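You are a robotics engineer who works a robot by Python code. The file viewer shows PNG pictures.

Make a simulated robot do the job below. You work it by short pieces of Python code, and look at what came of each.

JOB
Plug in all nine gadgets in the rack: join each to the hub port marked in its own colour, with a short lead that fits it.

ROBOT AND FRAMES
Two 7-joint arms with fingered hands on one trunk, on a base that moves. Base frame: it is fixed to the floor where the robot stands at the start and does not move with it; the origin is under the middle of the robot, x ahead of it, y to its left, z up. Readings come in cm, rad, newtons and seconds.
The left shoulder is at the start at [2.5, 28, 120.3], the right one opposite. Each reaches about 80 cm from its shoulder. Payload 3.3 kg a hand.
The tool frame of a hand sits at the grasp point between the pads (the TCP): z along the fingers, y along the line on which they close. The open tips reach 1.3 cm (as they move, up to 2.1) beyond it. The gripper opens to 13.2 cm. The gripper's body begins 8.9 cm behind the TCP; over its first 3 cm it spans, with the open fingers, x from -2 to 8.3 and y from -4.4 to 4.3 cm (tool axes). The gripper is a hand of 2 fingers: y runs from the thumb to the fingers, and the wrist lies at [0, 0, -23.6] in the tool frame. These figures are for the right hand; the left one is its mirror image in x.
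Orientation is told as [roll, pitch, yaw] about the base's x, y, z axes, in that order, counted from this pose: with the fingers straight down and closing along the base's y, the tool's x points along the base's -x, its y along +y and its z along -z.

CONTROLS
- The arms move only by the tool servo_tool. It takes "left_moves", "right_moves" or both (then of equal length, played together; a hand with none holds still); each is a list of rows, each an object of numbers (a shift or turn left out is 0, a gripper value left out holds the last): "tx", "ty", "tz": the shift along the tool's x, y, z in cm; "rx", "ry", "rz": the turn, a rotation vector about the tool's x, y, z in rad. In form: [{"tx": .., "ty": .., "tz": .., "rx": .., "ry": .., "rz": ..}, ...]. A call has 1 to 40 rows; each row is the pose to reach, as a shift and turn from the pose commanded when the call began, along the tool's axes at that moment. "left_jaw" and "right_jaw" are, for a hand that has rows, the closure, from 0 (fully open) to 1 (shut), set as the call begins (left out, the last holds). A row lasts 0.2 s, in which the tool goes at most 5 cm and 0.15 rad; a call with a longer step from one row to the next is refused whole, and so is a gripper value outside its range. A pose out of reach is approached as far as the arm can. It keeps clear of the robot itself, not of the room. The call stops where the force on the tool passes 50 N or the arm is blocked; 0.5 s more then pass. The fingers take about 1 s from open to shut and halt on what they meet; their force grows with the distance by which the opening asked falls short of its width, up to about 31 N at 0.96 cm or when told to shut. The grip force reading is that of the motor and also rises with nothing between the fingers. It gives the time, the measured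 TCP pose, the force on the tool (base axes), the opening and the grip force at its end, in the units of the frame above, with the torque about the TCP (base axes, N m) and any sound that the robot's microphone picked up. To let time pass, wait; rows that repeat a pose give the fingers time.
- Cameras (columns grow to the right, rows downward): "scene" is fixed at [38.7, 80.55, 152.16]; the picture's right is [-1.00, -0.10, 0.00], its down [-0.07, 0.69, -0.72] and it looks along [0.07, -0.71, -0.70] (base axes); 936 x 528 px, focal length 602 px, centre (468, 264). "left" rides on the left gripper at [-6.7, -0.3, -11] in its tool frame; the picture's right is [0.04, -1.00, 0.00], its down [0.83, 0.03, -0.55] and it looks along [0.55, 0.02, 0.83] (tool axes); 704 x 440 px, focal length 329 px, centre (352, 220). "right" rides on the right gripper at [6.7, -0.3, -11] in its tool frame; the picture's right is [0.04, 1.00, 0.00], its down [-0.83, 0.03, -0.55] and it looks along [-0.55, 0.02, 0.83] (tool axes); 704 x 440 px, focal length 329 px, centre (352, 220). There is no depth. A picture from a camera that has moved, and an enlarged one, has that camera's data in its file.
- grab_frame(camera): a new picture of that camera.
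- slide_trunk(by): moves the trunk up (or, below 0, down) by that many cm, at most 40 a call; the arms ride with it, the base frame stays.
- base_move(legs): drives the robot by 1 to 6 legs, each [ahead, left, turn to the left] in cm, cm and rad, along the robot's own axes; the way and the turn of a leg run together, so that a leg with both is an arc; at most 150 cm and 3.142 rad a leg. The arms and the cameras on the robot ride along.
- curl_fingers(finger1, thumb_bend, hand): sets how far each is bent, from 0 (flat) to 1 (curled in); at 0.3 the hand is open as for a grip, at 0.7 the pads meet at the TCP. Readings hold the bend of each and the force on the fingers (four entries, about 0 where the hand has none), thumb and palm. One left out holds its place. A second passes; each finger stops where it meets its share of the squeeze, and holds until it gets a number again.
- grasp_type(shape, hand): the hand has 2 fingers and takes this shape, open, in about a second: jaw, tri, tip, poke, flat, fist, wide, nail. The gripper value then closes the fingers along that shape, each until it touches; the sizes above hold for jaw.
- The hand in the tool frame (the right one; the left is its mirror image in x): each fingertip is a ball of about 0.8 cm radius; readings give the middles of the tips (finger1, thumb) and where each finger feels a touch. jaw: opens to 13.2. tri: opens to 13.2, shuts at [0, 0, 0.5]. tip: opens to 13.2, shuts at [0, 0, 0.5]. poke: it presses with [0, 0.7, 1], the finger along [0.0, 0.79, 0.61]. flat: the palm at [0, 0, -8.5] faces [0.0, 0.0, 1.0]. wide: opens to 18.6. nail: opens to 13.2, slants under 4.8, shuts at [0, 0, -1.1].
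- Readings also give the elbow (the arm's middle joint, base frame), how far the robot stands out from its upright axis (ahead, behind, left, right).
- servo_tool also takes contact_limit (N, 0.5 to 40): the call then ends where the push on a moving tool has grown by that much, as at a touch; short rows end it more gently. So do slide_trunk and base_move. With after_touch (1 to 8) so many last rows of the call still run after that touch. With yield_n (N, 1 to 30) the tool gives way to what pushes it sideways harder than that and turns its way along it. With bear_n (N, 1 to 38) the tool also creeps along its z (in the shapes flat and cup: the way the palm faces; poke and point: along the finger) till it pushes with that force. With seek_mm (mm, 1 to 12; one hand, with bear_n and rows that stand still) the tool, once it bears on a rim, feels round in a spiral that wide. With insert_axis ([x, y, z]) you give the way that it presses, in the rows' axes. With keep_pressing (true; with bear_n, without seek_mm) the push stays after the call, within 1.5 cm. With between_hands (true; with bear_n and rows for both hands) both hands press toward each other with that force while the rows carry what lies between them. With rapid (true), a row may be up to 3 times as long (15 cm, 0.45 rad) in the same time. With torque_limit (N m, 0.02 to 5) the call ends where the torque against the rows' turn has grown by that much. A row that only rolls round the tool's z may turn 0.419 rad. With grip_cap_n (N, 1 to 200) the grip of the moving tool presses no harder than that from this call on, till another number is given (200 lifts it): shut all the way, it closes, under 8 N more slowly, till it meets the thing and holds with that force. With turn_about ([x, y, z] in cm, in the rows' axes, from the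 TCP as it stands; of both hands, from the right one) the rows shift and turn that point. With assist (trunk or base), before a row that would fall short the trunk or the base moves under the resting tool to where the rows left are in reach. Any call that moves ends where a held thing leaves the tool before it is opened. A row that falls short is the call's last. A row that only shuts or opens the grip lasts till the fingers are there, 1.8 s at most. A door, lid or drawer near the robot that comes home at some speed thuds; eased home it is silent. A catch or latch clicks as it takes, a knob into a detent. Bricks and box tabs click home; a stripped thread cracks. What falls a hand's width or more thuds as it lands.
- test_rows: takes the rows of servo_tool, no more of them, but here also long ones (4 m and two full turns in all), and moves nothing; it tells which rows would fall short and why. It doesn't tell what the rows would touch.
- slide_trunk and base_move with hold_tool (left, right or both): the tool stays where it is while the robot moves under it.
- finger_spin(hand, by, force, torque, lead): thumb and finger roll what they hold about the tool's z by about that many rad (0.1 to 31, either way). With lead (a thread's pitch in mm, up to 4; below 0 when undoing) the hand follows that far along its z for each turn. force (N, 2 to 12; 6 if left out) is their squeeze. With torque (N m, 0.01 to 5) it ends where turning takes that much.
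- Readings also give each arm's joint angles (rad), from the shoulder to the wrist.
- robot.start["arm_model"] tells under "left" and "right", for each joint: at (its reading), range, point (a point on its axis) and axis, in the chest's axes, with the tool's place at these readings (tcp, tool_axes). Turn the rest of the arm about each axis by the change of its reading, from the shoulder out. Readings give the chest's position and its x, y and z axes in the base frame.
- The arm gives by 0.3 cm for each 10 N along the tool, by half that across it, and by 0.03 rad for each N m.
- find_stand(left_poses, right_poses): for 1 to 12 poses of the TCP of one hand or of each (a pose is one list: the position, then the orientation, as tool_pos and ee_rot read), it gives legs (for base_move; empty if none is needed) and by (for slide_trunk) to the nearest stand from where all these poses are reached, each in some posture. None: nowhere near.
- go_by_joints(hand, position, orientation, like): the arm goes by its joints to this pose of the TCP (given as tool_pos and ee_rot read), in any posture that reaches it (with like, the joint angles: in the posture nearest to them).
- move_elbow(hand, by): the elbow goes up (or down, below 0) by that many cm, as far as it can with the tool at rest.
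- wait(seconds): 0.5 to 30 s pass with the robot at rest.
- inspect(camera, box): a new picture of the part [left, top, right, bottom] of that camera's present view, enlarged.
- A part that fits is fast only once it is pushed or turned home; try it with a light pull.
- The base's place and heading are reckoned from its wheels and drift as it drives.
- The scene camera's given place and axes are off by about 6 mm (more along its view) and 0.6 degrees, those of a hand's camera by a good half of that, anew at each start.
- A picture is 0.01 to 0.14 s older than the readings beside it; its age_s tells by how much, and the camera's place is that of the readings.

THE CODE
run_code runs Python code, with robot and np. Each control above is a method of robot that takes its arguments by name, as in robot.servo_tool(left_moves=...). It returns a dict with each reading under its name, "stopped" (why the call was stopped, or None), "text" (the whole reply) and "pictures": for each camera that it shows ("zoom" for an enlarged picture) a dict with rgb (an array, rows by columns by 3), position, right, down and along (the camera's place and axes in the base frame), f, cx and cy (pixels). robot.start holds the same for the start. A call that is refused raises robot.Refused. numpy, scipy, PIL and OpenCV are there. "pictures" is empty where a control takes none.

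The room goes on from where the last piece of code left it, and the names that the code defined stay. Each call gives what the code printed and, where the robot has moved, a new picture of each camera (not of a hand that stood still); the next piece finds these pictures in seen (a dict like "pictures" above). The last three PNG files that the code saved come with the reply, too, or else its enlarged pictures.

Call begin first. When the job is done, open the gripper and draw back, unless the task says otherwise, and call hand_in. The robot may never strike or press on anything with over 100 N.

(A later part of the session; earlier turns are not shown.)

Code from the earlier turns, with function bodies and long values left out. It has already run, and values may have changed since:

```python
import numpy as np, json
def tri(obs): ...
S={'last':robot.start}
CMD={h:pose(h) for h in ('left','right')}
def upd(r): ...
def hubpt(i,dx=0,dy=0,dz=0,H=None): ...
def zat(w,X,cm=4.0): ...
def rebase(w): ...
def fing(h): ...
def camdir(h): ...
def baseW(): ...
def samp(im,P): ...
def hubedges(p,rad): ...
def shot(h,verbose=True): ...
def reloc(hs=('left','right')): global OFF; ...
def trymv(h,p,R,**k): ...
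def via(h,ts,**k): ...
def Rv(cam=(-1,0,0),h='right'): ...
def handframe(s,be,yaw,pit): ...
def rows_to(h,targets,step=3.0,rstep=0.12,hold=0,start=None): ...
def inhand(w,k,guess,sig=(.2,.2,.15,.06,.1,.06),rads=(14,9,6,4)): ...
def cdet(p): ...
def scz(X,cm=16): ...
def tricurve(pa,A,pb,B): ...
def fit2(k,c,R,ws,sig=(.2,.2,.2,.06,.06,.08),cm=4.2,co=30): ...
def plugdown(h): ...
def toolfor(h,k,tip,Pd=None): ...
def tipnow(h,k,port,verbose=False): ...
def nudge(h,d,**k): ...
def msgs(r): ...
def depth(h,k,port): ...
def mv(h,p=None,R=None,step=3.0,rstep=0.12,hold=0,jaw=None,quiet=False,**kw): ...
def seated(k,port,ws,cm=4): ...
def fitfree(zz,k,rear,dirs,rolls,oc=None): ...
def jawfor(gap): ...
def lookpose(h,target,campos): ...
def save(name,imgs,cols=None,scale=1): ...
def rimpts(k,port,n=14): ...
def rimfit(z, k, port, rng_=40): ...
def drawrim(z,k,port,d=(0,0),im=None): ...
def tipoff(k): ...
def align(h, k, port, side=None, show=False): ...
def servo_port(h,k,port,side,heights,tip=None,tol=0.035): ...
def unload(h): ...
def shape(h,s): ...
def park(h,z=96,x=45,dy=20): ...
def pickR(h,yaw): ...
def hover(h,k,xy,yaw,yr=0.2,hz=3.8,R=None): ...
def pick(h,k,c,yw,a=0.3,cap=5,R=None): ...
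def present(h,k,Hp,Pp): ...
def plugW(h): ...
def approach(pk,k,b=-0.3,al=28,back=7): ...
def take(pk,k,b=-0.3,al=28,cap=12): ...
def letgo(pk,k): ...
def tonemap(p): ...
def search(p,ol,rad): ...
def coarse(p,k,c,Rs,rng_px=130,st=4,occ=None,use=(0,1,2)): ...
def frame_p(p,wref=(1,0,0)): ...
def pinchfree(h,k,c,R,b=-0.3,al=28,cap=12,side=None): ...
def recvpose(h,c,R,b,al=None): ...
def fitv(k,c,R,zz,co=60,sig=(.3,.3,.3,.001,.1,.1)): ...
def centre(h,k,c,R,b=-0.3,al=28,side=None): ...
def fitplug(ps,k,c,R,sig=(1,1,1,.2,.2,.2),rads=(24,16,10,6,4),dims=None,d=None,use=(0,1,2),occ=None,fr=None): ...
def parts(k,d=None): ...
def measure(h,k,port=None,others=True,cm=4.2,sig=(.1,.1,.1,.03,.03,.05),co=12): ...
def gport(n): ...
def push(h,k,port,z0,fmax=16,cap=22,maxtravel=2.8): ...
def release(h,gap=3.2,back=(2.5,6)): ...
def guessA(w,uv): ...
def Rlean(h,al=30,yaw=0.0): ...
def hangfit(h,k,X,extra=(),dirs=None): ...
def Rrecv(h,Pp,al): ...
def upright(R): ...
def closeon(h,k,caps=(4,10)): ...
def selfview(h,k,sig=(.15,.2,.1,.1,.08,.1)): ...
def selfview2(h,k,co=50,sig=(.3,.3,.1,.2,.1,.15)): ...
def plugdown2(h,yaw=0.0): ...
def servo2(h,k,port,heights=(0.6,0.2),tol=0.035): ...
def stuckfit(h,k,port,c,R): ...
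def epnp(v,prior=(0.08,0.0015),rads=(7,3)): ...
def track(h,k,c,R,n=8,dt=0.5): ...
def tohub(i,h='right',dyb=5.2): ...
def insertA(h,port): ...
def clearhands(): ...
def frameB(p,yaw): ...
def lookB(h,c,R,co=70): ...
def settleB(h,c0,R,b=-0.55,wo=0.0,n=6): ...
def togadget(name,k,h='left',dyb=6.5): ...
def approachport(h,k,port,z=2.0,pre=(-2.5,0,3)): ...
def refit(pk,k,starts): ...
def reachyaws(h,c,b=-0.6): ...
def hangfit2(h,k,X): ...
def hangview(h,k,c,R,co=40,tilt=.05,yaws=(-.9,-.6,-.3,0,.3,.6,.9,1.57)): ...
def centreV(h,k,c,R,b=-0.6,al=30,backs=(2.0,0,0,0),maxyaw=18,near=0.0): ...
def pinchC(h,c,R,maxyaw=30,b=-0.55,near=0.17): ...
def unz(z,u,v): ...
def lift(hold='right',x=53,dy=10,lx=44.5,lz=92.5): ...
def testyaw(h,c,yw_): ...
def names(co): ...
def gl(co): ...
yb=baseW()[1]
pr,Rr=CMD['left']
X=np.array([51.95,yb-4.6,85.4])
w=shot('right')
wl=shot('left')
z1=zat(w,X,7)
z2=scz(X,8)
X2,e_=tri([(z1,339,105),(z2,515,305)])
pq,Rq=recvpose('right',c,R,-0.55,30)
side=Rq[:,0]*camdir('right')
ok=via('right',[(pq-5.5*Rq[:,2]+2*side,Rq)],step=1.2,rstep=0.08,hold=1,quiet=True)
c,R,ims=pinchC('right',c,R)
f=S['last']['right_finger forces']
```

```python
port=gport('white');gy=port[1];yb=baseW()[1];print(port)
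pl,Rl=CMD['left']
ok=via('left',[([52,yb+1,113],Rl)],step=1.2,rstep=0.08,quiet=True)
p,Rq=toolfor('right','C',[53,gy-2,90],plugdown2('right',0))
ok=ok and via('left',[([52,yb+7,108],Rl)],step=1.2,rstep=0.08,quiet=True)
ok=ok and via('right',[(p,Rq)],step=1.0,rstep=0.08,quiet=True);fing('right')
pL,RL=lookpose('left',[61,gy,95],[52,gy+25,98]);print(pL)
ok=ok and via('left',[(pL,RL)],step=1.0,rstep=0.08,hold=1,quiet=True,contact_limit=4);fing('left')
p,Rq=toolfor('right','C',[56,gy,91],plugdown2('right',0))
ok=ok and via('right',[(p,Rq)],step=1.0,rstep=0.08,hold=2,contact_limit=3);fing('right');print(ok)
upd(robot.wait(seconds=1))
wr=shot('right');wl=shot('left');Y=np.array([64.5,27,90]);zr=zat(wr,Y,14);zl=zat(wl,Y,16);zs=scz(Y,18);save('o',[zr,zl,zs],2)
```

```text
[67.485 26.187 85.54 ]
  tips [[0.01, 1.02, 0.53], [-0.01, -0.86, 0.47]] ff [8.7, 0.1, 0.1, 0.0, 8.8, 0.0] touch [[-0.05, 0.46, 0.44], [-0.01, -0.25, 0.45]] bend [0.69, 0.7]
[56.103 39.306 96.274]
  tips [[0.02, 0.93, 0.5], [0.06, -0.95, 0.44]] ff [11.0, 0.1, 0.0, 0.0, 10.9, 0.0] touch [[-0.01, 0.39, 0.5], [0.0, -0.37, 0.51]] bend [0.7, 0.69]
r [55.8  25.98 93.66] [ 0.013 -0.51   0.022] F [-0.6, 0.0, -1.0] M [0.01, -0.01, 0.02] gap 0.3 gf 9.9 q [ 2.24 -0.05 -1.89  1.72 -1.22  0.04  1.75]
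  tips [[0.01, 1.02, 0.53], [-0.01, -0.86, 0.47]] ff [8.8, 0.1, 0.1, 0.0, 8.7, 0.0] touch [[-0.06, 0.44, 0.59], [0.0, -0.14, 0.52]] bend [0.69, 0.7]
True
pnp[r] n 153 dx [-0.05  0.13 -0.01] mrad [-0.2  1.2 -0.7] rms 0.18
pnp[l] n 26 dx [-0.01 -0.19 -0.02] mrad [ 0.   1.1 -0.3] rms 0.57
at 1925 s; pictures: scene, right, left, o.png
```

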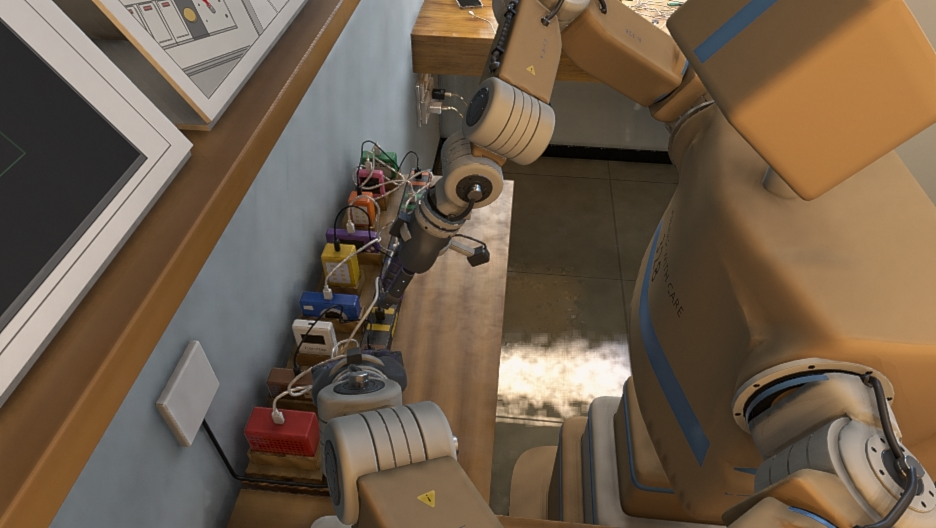

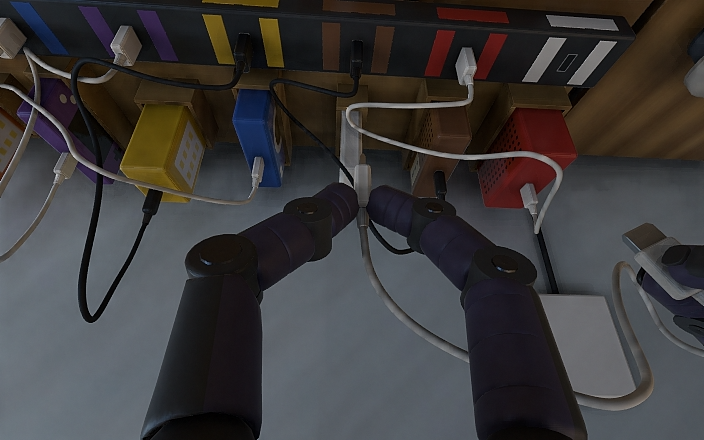

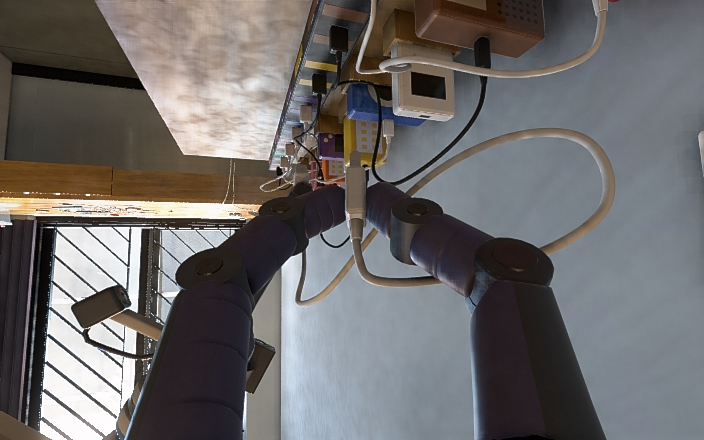

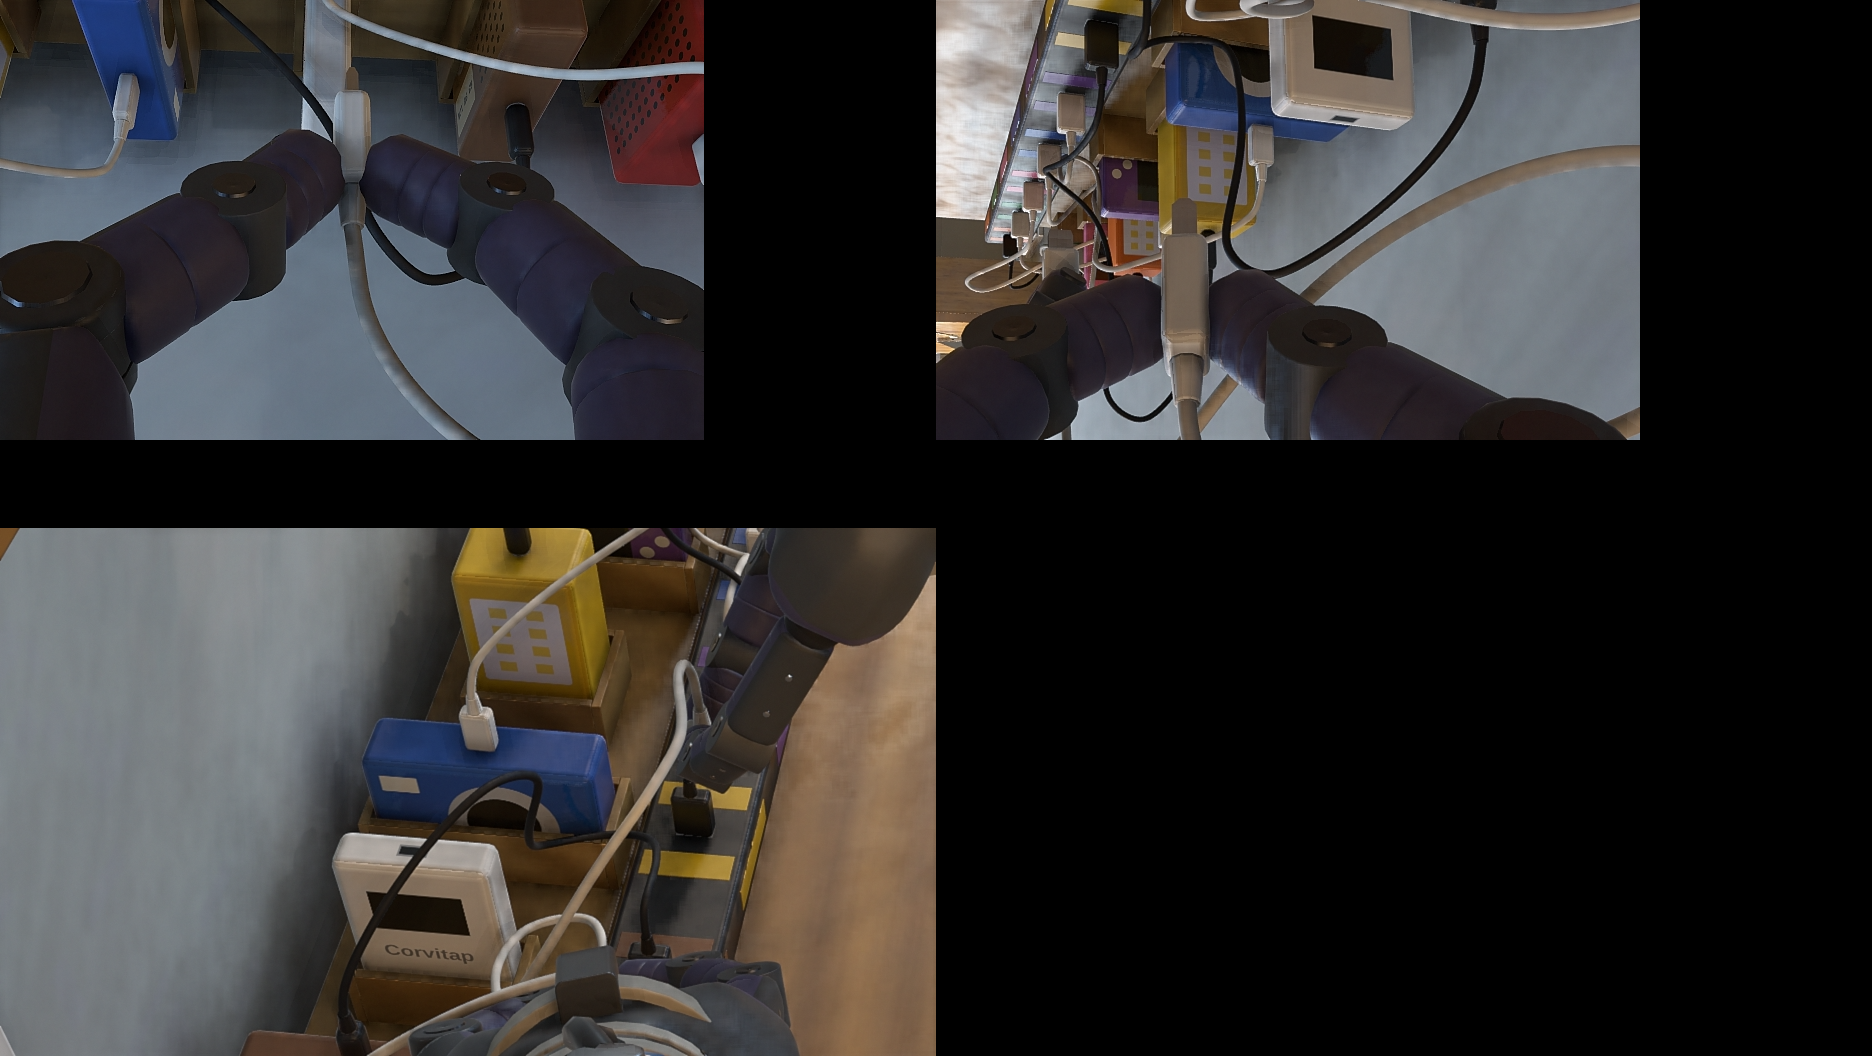

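```python
Lp=np.array([(355,82),(372,85),(379,98),(381,115),(379,140),(373,163),(377,177),(388,183),(410,176),(440,156),(468,126),(481,95),(483,76)],float)
Ld=np.concatenate([np.linspace(Lp[i],Lp[i+1],20) for i in range(len(Lp)-1)])
for uv in [(273,88),(285,108),(300,124),(325,150),(345,172),(375,232),(388,247),(400,253),(412,250)]:
    o_=[tri([(wr,*uv),(wl,*q_)]) for q_ in Ld];b_=min(o_,key=lambda x:x[1][0]);print(uv,b_[0].round(1),b_[1])
```

```text
(273, 88) [63.  19.9 79.4] [0.248, 0.248]
(285, 108) [63.9 20.8 80.1] [0.006, 0.006]
(300, 124) [64.4 22.  81.3] [0.003, 0.003]
(325, 150) [64.1 24.2 84.1] [0.011, 0.011]
(345, 172) [63.4 25.7 86.5] [0.012, 0.012]
(375, 232) [62.1 27.5 91.7] [0.009, 0.009]
(388, 247) [63.4 28.5 92.1] [0.0, 0.0]
(400, 253) [64.1 29.4 92. ] [0.13, 0.13]
(412, 250) [63.7 30.1 92.1] [0.008, 0.008]
at 1925 s; pictures: none, as the robot has not moved
```

```python
Pd=plugdown2('right',0)
ts=[toolfor('right','C',t_,Pd) for t_ in ([58,24.3,91.3],[67.6,24.3,91.3],[67.5,gy,port[2]+2.2])]
ok=via('right',ts,step=0.7,rstep=0.08,hold=2,contact_limit=3);fing('right');print(ok)
tip,ims=measure('right','C',port,sig=(.2,.2,.1,.08,.05,.1),co=24);save('o',ims,2)
```

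```text
r [67.48 25.85 90.38] [ 0.015 -0.512  0.019] F [0.0, 0.5, -0.7] M [-0.04, 0.0, 0.02] gap 0.3 gf 9.8 q [ 2.04 -0.17 -2.07  1.09 -1.07  0.13  1.3 ]
  tips [[0.01, 1.02, 0.53], [-0.01, -0.86, 0.47]] ff [8.8, 0.0, 0.0, 0.0, 8.8, 0.0] touch [[0.05, 0.48, 0.47], [-0.02, -0.22, 0.44]] bend [0.69, 0.7]
True
pnp[r] n 0 dx [0. 0. 0.] mrad [0. 0. 0.] rms 0
pnp[l] n 33 dx [-0.07 -0.21 -0.01] mrad [ 0.   1.1 -0.6] rms 0.52
fit2 d [ 0.268  0.334 -0.03 ] rot [ 0.019 -0.014 -0.01 ] q 0.66
pinch in plug [-0.75 -0.16  0.18] closing [-0.024 -0.05  -0.998] alpha 29.8
tip-port [ 0.244 -0.037  1.958] axis [-0.009 -0.013 -1.   ] w [ 1.    -0.023 -0.009]
at 1933 s; pictures: scene, right, o.png
```

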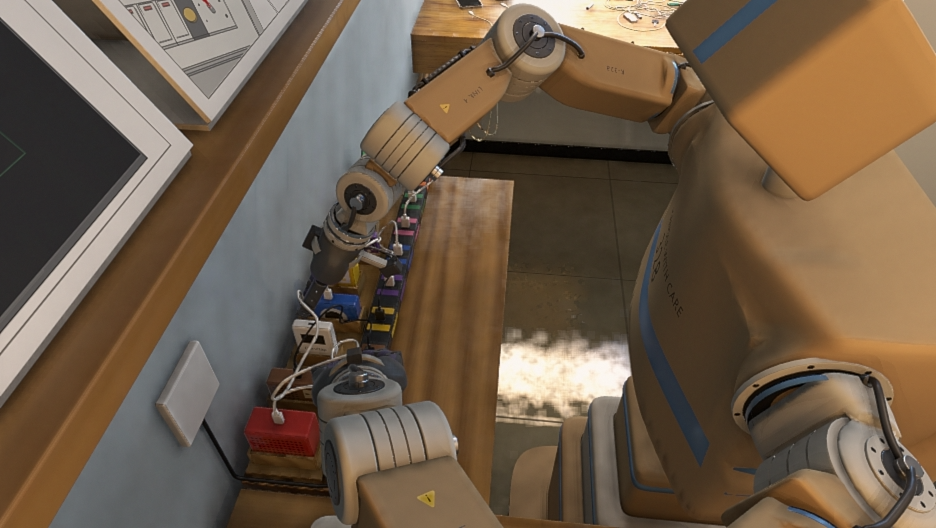

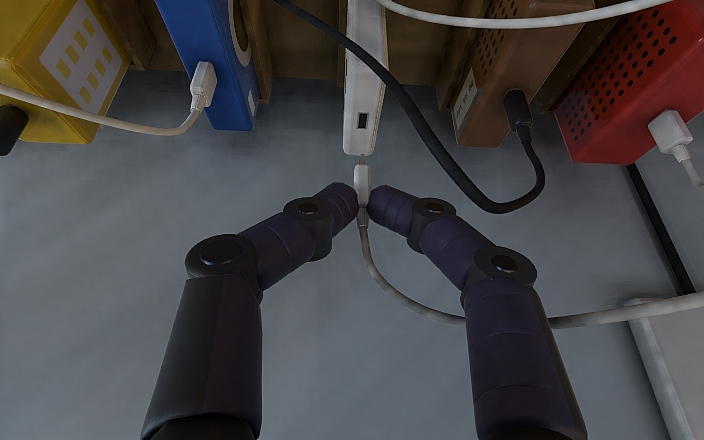

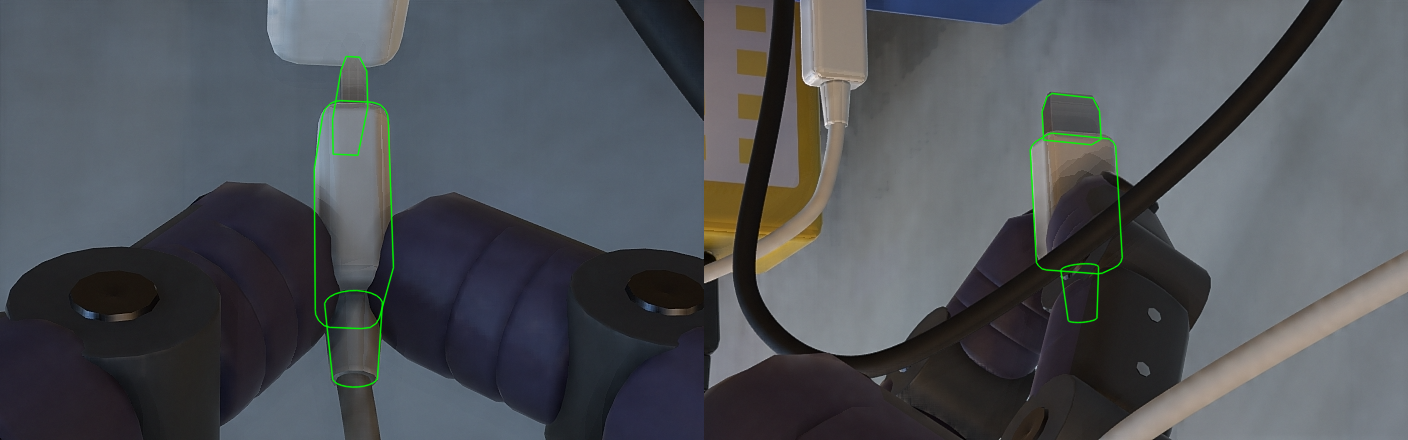

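```python
p,Rq=toolfor('right','C',port+[0,0,1.0],plugdown2('right',0));mv('right',p,Rq,step=0.4,hold=2,contact_limit=3,quiet=True)
tip,ims,ok=servo2('right','C',port);print(ok);fing('right')
save('o',ims,2)
```

```text
tip-port [0.084 0.026 0.96 ] axis [-0.003 -0.003] yaw -0.002 | e [ 0.05  0.   -0.07] inhand d [-0.01 -0.   -0.  ] rim 0.9 q 0.85 side 0.022 n 0
tip-port [-0.027  0.007  0.627] axis [-0.003 -0.007] yaw -0.001 | e [ 0.13  0.14 -0.04] inhand d [-0.01  0.   -0.  ] rim 0.84 q 0.74 side 0.024 n 0
tip-port [0.147 0.028 0.112] axis [-0.003 -0.006] yaw -0.003 | e [ 0.17  0.05 -0.02] inhand d [-0.01  0.    0.  ] rim 0.63 q 0.85 side 0.023 n 0
tip-port [-0.092 -0.089  0.258] axis [-0.004 -0.002] yaw 0.001 | e [ 0.13 -0.06 -0.03] inhand d [-0.01  0.    0.  ] rim 0.59 q 0.87 side 0.024 n 0
tip-port [0.088 0.036 0.239] axis [-0.001 -0.008] yaw -0.002 | e [ 0.15 -0.08 -0.17] inhand d [-0.01  0.   -0.  ] rim 0.67 q 0.79 side 0.024 n 0
tip-port [0.009 0.047 0.179] axis [-0.002 -0.008] yaw -0.001 | e [ 0.16 -0.05 -0.1 ] inhand d [-0.01  0.   -0.  ] rim 0.62 q 0.82 side 0.023 n 0
True
  tips [[0.01, 1.02, 0.53], [-0.01, -0.86, 0.47]] ff [8.8, 0.0, 0.0, 0.0, 8.7, 0.0] touch [[-0.02, 0.45, 0.48], [0.01, -0.2, 0.58]] bend [0.69, 0.7]
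at 1937 s; pictures: scene, right, o.png
```

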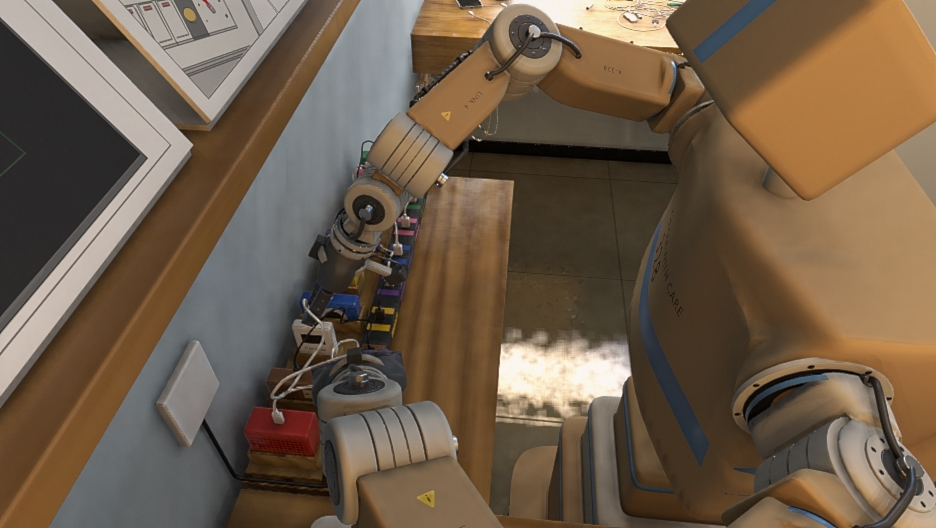

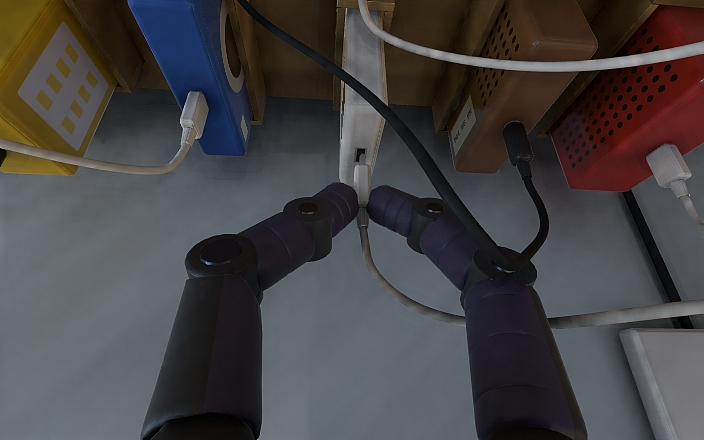

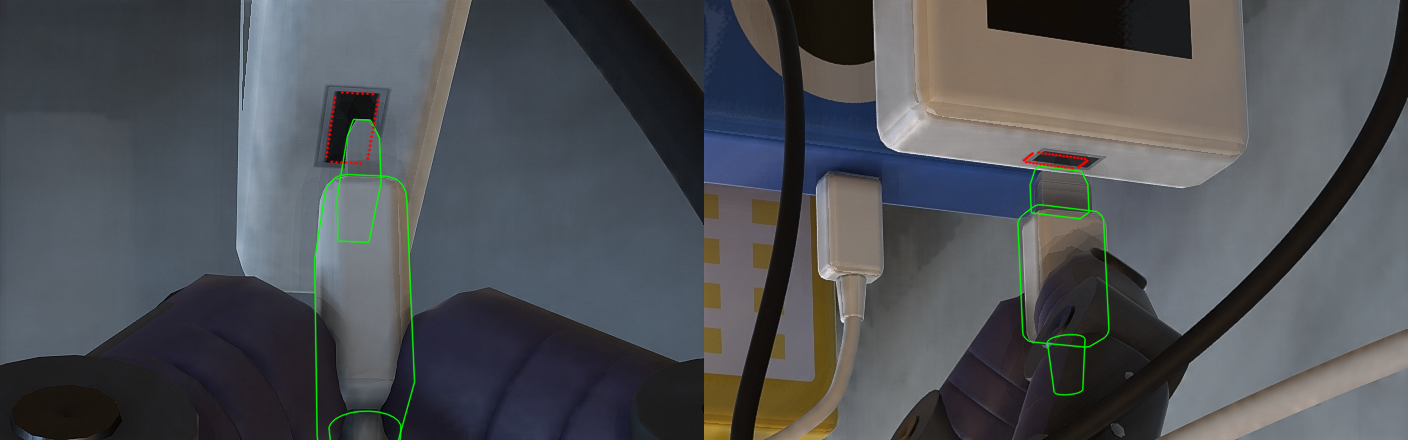

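```python
nudge('right',[0.03,-0.06,0],hold=2)
tip,ims,st=align('right','C',port,shot('left',False))
if abs((tip-port)[1])<0.06 and abs((tip-port)[0])<0.12:
    sn=push('right','C',port,tip[2]-port[2],cap=22,maxtravel=2.0);fing('right')
    wr=shot('right',False);wl=shot('left',False);ims=ims+[zat(wr,port+[0,0,1],4),zat(wl,port+[0,0,1],4)]
save('o',ims,2)
```

```text
tip-port [-0.071 -0.059  0.134] axis [-0.001 -0.007] yaw -0.0 | e [ 0.04  0.   -0.16] inhand d [-0.01  0.   -0.  ] rim 0.65 q 0.89 side 0.023 n 0
  >> ['heard: snap']
push ['0.13:0.1', '-0.04:2.1', '-0.21:5.4', '-0.40:5.7', '-0.42:8.4', '-0.65:10.6', '-0.85:10.5', '-0.89:12.9'] F [1.3, 0.0, 12.9] snap True
  tips [[-0.03, 0.98, 0.44], [-0.01, -0.7, 0.35]] ff [22.6, 0.1, 0.1, 0.0, 23.2, 0.0] touch [[0.01, 0.49, 0.37], [-0.04, -0.2, 0.37]] bend [0.69, 0.7]
at 1943 s; pictures: scene, right, o.png
```

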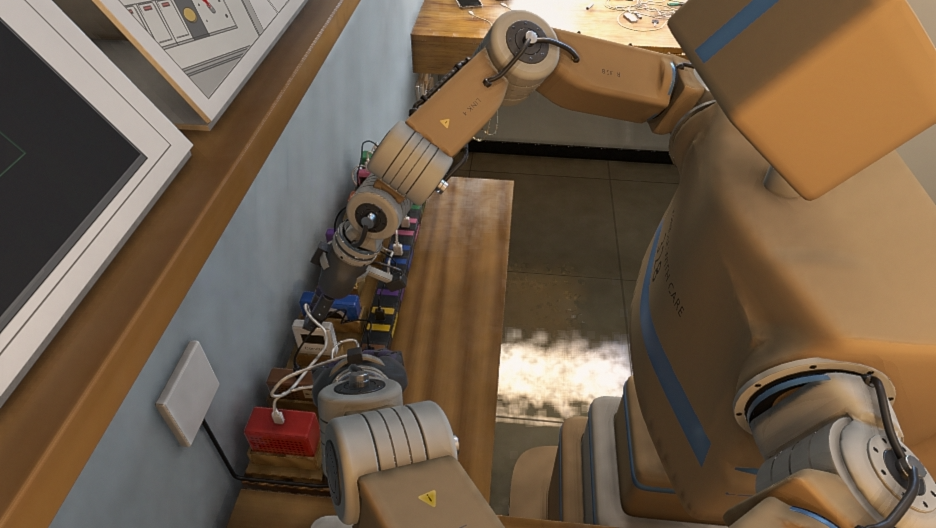

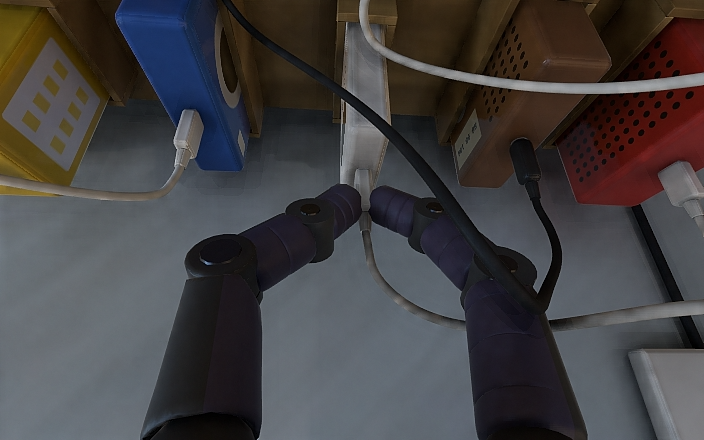

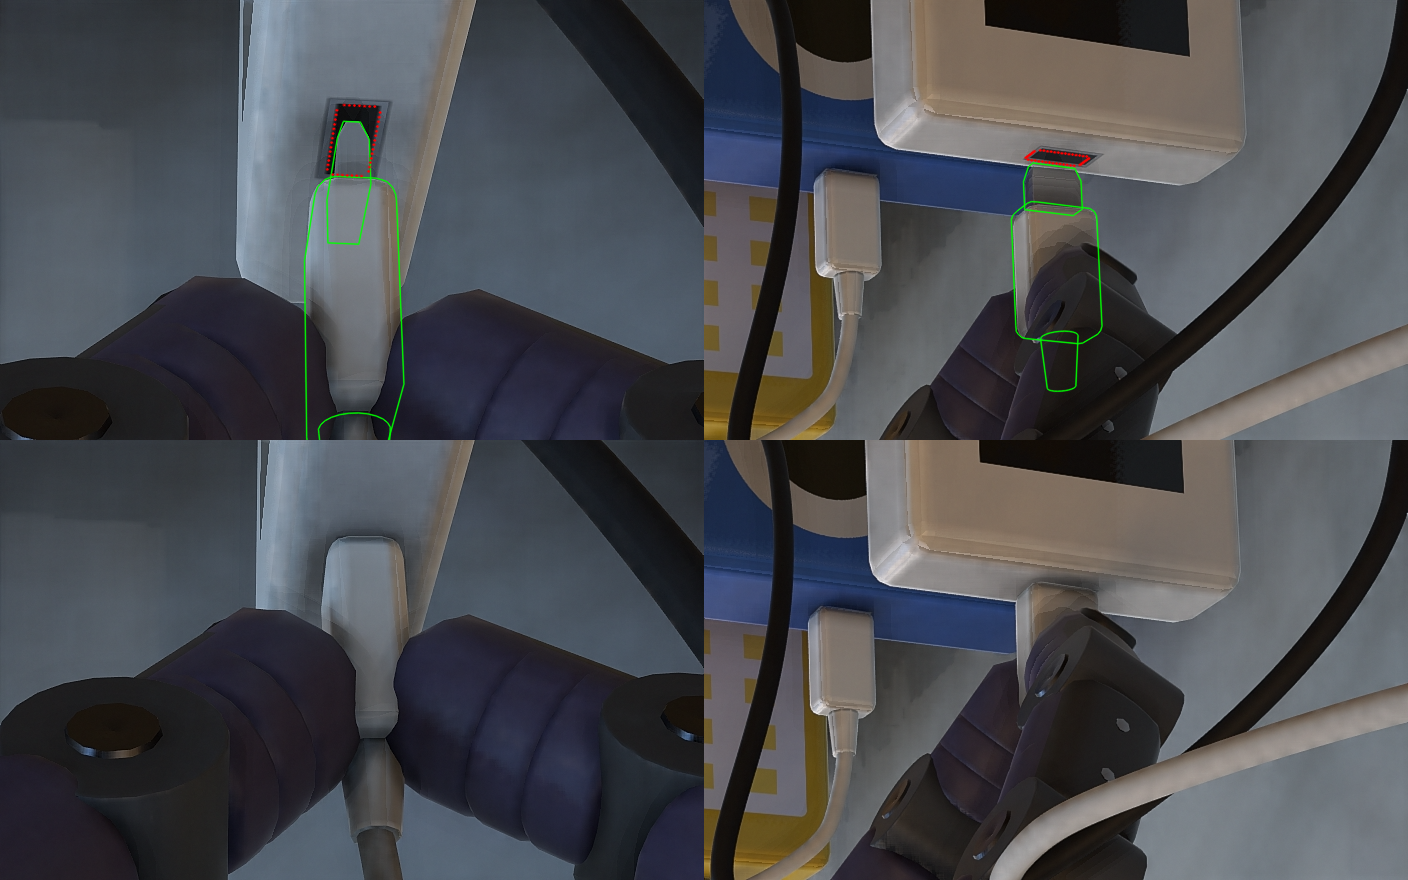

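```python
unload('right');mv('right',jaw=jawfor(1.9),hold=4,grip_cap_n=200,quiet=True)
p,Rq=CMD['right']
ok=via('right',[(p+[-1.6,0,2.4],Rq),(p+[-3,-0.5,6.5],Rq),(p+[-9,-2,8],Rq)],step=0.6,contact_limit=2.5);print(ok)
ims=seated('C',port,[shot('right',False),shot('left',False)])
save('o',ims,2)
```

```text
unloaded [0.9, 1.0, 1.1]
r [58.01 23.86 95.41] [ 0.027 -0.518  0.037] F [0.3, 0.1, 0.3] M [-0.03, -0.01, 0.0] gap 2.09 gf 0.1 q [ 2.25  0.04 -1.89  1.7  -1.2   0.05  1.63]
True
seated gap -0.072 xy [-0.07 -0.  ] axis [ 0.01 -0.01 -1.  ] q 0.95
at 1953 s; pictures: scene, right, o.png
```

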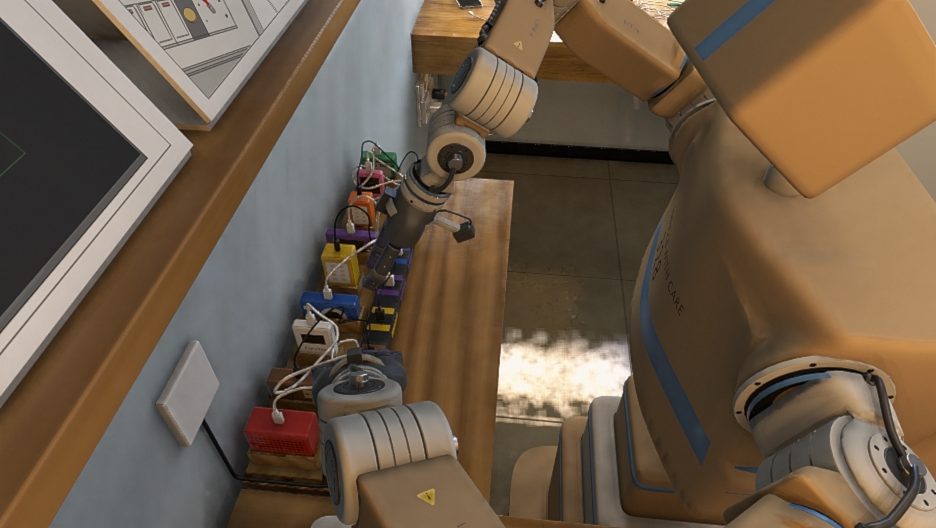

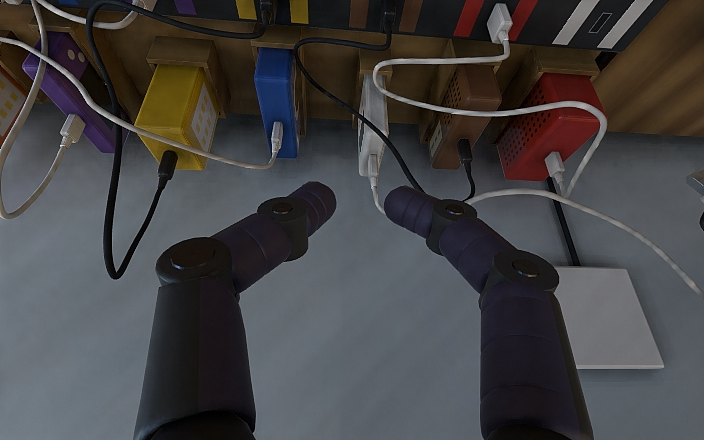

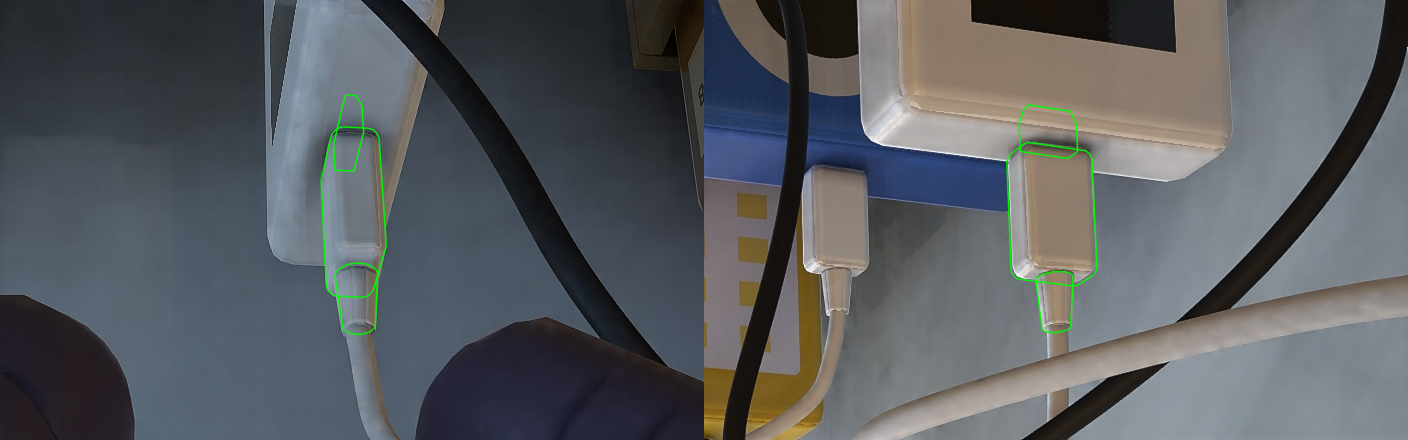

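```python
port=hubpt(8);print(port)
ok=via('right',[([49,19,97],Rlean('right',25,0.4))],step=1.5,quiet=True,contact_limit=4)
p,Rq=toolfor('left','A',[54.5,41.5,90],plugdown2('left',-0.15))
ok=ok and via('left',[(p,Rq)],step=1.0,rstep=0.07,quiet=True,contact_limit=4);fing('left')
p,Rq=lookpose('right',port+[0,0,1],port+[-12,-21,16.5]);print(p)
ok=ok and via('right',[(p,Rq)],step=1.5,jaw=jawfor(3.2),contact_limit=4);print(ok)
p,Rq=toolfor('left','A',port+[0,0,-1.5],plugdown2('left',0))
t=robot.test_rows(left_moves=rows_to('left',[(p+[-2.5,0,6.5],Rq),(p+[0,0,3.5],Rq),(p,Rq)],step=3,rstep=0.25))['text'];print(t[:200])
```

```text
[59.477 41.577 78.731]
  tips [[0.02, 0.93, 0.5], [0.06, -0.95, 0.44]] ff [11.0, 0.0, 0.0, 0.1, 10.9, 0.0] touch [[0.02, 0.35, 0.46], [-0.06, -0.33, 0.52]] bend [0.7, 0.69]
[52.442 30.373 87.794]
r [52.43 30.31 87.76] [ 0.004 -0.424  1.05 ] F [0.3, -0.4, 0.1] M [-0.01, 0.0, 0.01] gap 3.23 gf 0.1 q [ 2.04  0.14 -1.92  1.74 -0.86  0.12  0.63]
True
every row is in reach
left fingertips at the last pose, as now bent (base frame): [[59.0, 40.4, 79.3], [59.0, 42.3, 79.3]]
at 1968 s; pictures: scene, right, left
```

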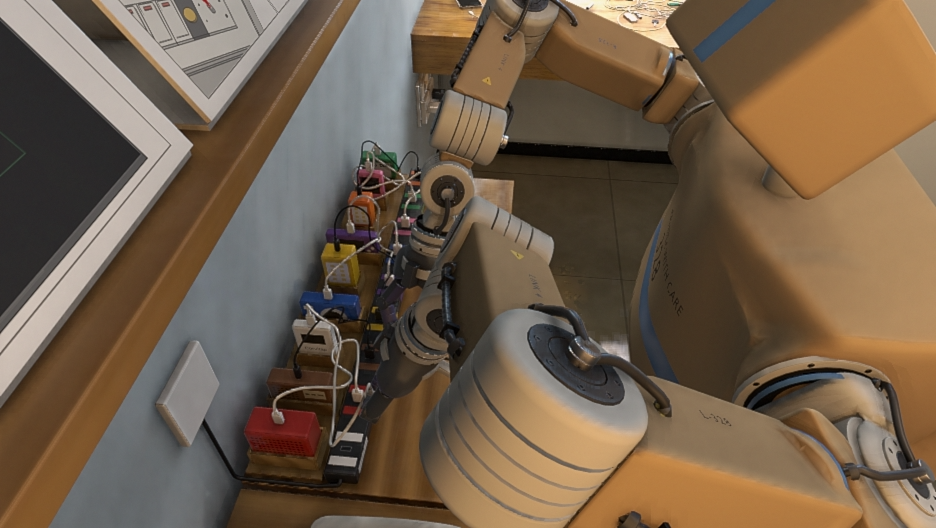

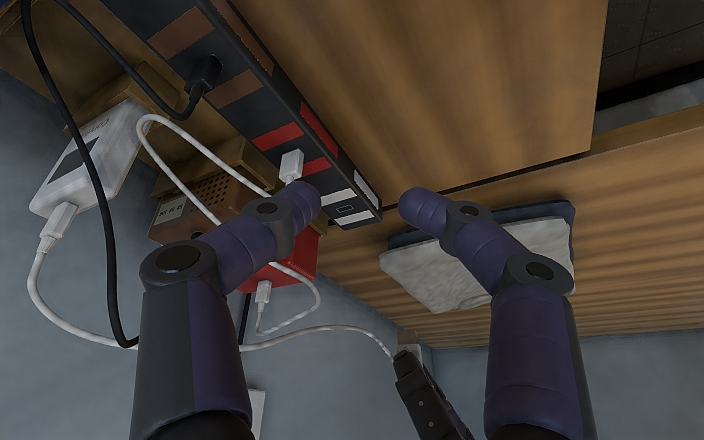

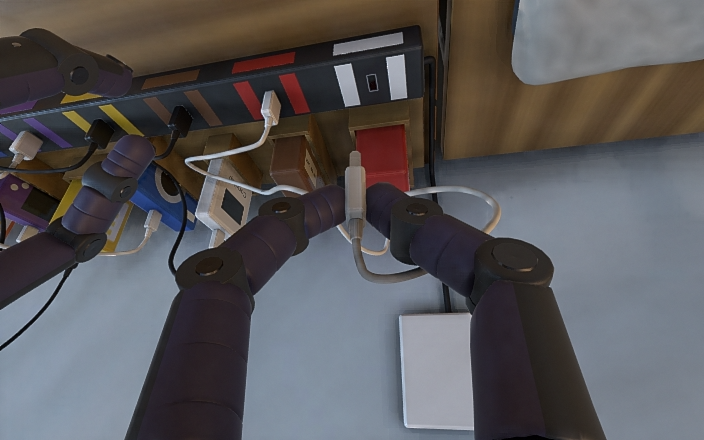

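```python
ims=approachport('left','A',port)
if ims:
    tip,ims2,ok=servo2('left','A',port);print(ok);save('o',ims+ims2,2)
```

```text
l [59.3  41.55 83.22] [0.037 0.473 3.138] F [0.0, 0.0, 0.0] M [-0.02, 0.01, 0.0] gap 0.39 gf 12.2 q [ 2.    0.16 -2.06  1.76 -1.04 -0.2   1.57]
  tips [[0.02, 0.93, 0.5], [0.06, -0.95, 0.44]] ff [10.9, 0.0, 0.0, 0.0, 10.9, 0.1] touch [[0.04, 0.46, 0.5], [0.05, -0.37, 0.5]] bend [0.7, 0.69]
pnp[l] n 72 dx [-0.03 -0.09 -0.04] mrad [ 0.4 -0.7  0.3] rms 0.15
pnp[r] n 70 dx [-0.17 -0.03  0.22] mrad [ 0.9 -0.2 -0.3] rms 0.21
fit2 d [ 0.037  0.022 -0.03 ] rot [-0.007 -0.016  0.001] q 0.76
pinch in plug [-0.33 -0.07  0.05] closing [-0.014 -0.029  0.999] alpha 27.6
tip-port [-0.016 -0.032  1.832] axis [-0.009 -0.018 -1.   ] w [ 1.     0.006 -0.009]
tip-port [-0.037 -0.04   1.033] axis [-0.002 -0.007] yaw 0.011 | e [ 0.03 -0.   -0.01] inhand d [-0.01 -0.   -0.01] rim 0.84 q 0.99 side 0.018 n 55
tip-port [0.072 0.06  0.488] axis [-0.    -0.007] yaw 0.012 | e [ 0.05 -0.   -0.04] inhand d [-0.01  0.   -0.01] rim 0.72 q 0.99 side 0.013 n 51
tip-port [ 0.036 -0.04   0.156] axis [-0.    -0.009] yaw 0.012 | e [ 0.07  0.01 -0.09] inhand d [-0.01 -0.   -0.01] rim 0.65 q 0.94 side 0.013 n 44
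tip-port [-0.026 -0.041  0.175] axis [-0.001 -0.009] yaw 0.012 | e [ 0.1   0.   -0.12] inhand d [-0.01 -0.   -0.01] rim 0.64 q 0.95 side 0.013 n 43
tip-port [-0.122  0.042  0.372] axis [ 0.    -0.007] yaw 0.01 | e [-0.01 -0.    0.02] inhand d [-0.01 -0.   -0.  ] rim 0.64 q 0.96 side 0.013 n 45
tip-port [ 0.076 -0.043  0.117] axis [ 0.001 -0.008] yaw 0.012 | e [ 0.07  0.01 -0.08] inhand d [-0.01 -0.   -0.01] rim 0.65 q 0.96 side 0.012 n 45
True
at 1979 s; pictures: scene, left, o.png
```

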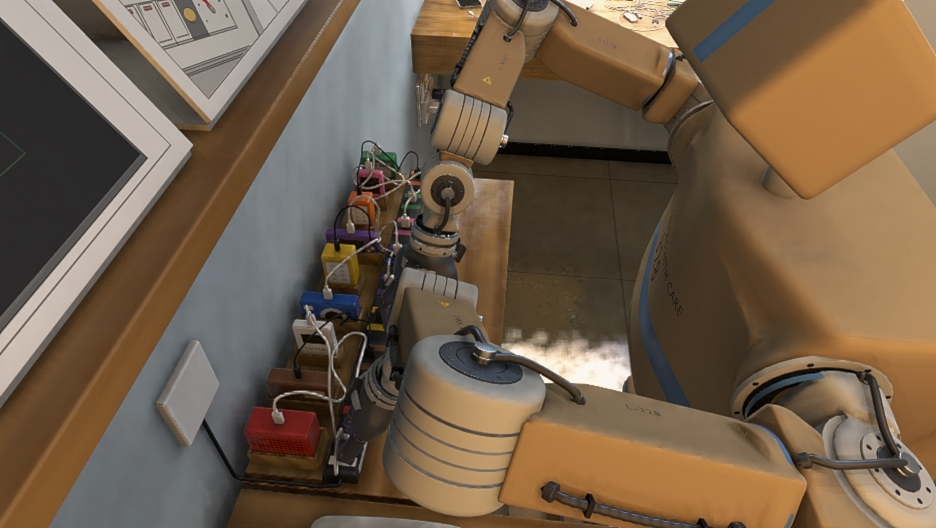

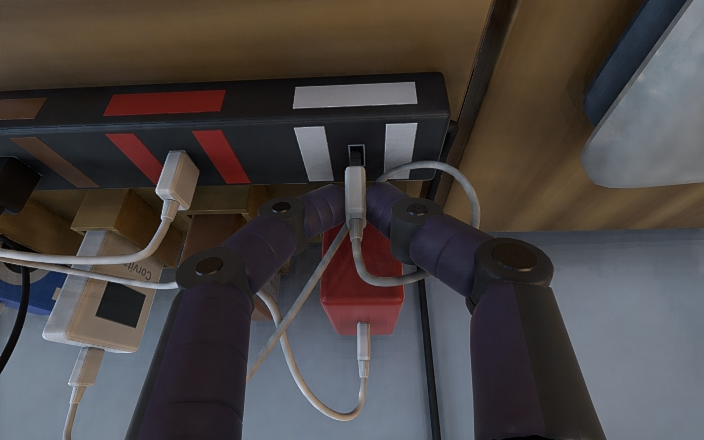

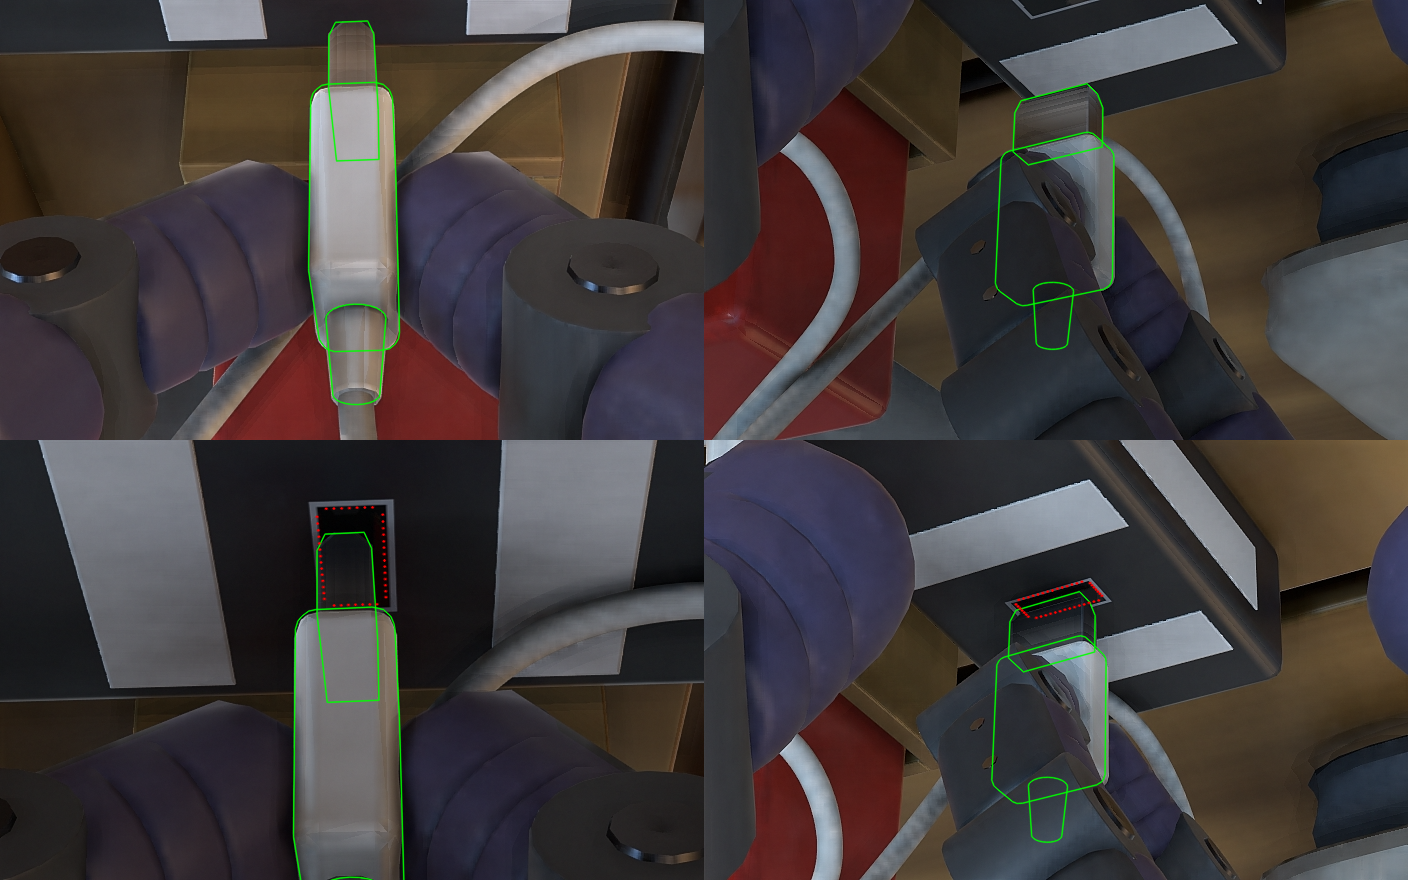

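```python
nudge('left',[-0.05,0.035,0],hold=2)
tip,ims,st=align('left','A',port,shot('right',False))
if np.abs((tip-port)[:2]).max()<0.09:
    sn=push('left','A',port,tip[2]-port[2],maxtravel=2.2);fing('left')
    if sn: print(release('left'))
    ims=ims+seated('A',port,[shot('left',False),shot('right',False)])
save('o',ims,2)
```

```text
tip-port [0.02  0.023 0.067] axis [-0.    -0.005] yaw 0.01 | e [ 0.11 -0.02 -0.09] inhand d [-0.01  0.   -0.  ] rim 0.72 q 0.98 side 0.015 n 49
  >> ['heard: snap']
push ['-0.16:-1.0', '-0.24:2.7', '-0.62:5.2', '-0.68:7.8', '-0.72:11.9', '-0.99:9.8', '-1.29:12.3', '-1.36:18.1'] F [0.0, 0.7, 18.1] snap True
  tips [[-0.02, 0.96, 0.41], [0.0, -0.9, 0.46]] ff [23.9, 0.0, 0.0, 0.0, 25.6, 0.0] touch [[0.0, 0.38, 0.38], [-0.04, -0.37, 0.46]] bend [0.7, 0.69]
unloaded [3.1, 0.2, 1.9]
l [52.16 41.89 87.91] [0.014 0.486 3.126] F [0.2, 0.3, 0.0] M [-0.01, 0.02, -0.01] gap 3.31 gf 0.0 q [ 2.16  0.17 -1.97  2.11 -1.19 -0.17  1.89]
True
seated gap -0.01 xy [0.   0.02] axis [ 0.01  0.01 -1.  ] q 0.96
at 1992 s; pictures: scene, left, o.png
```

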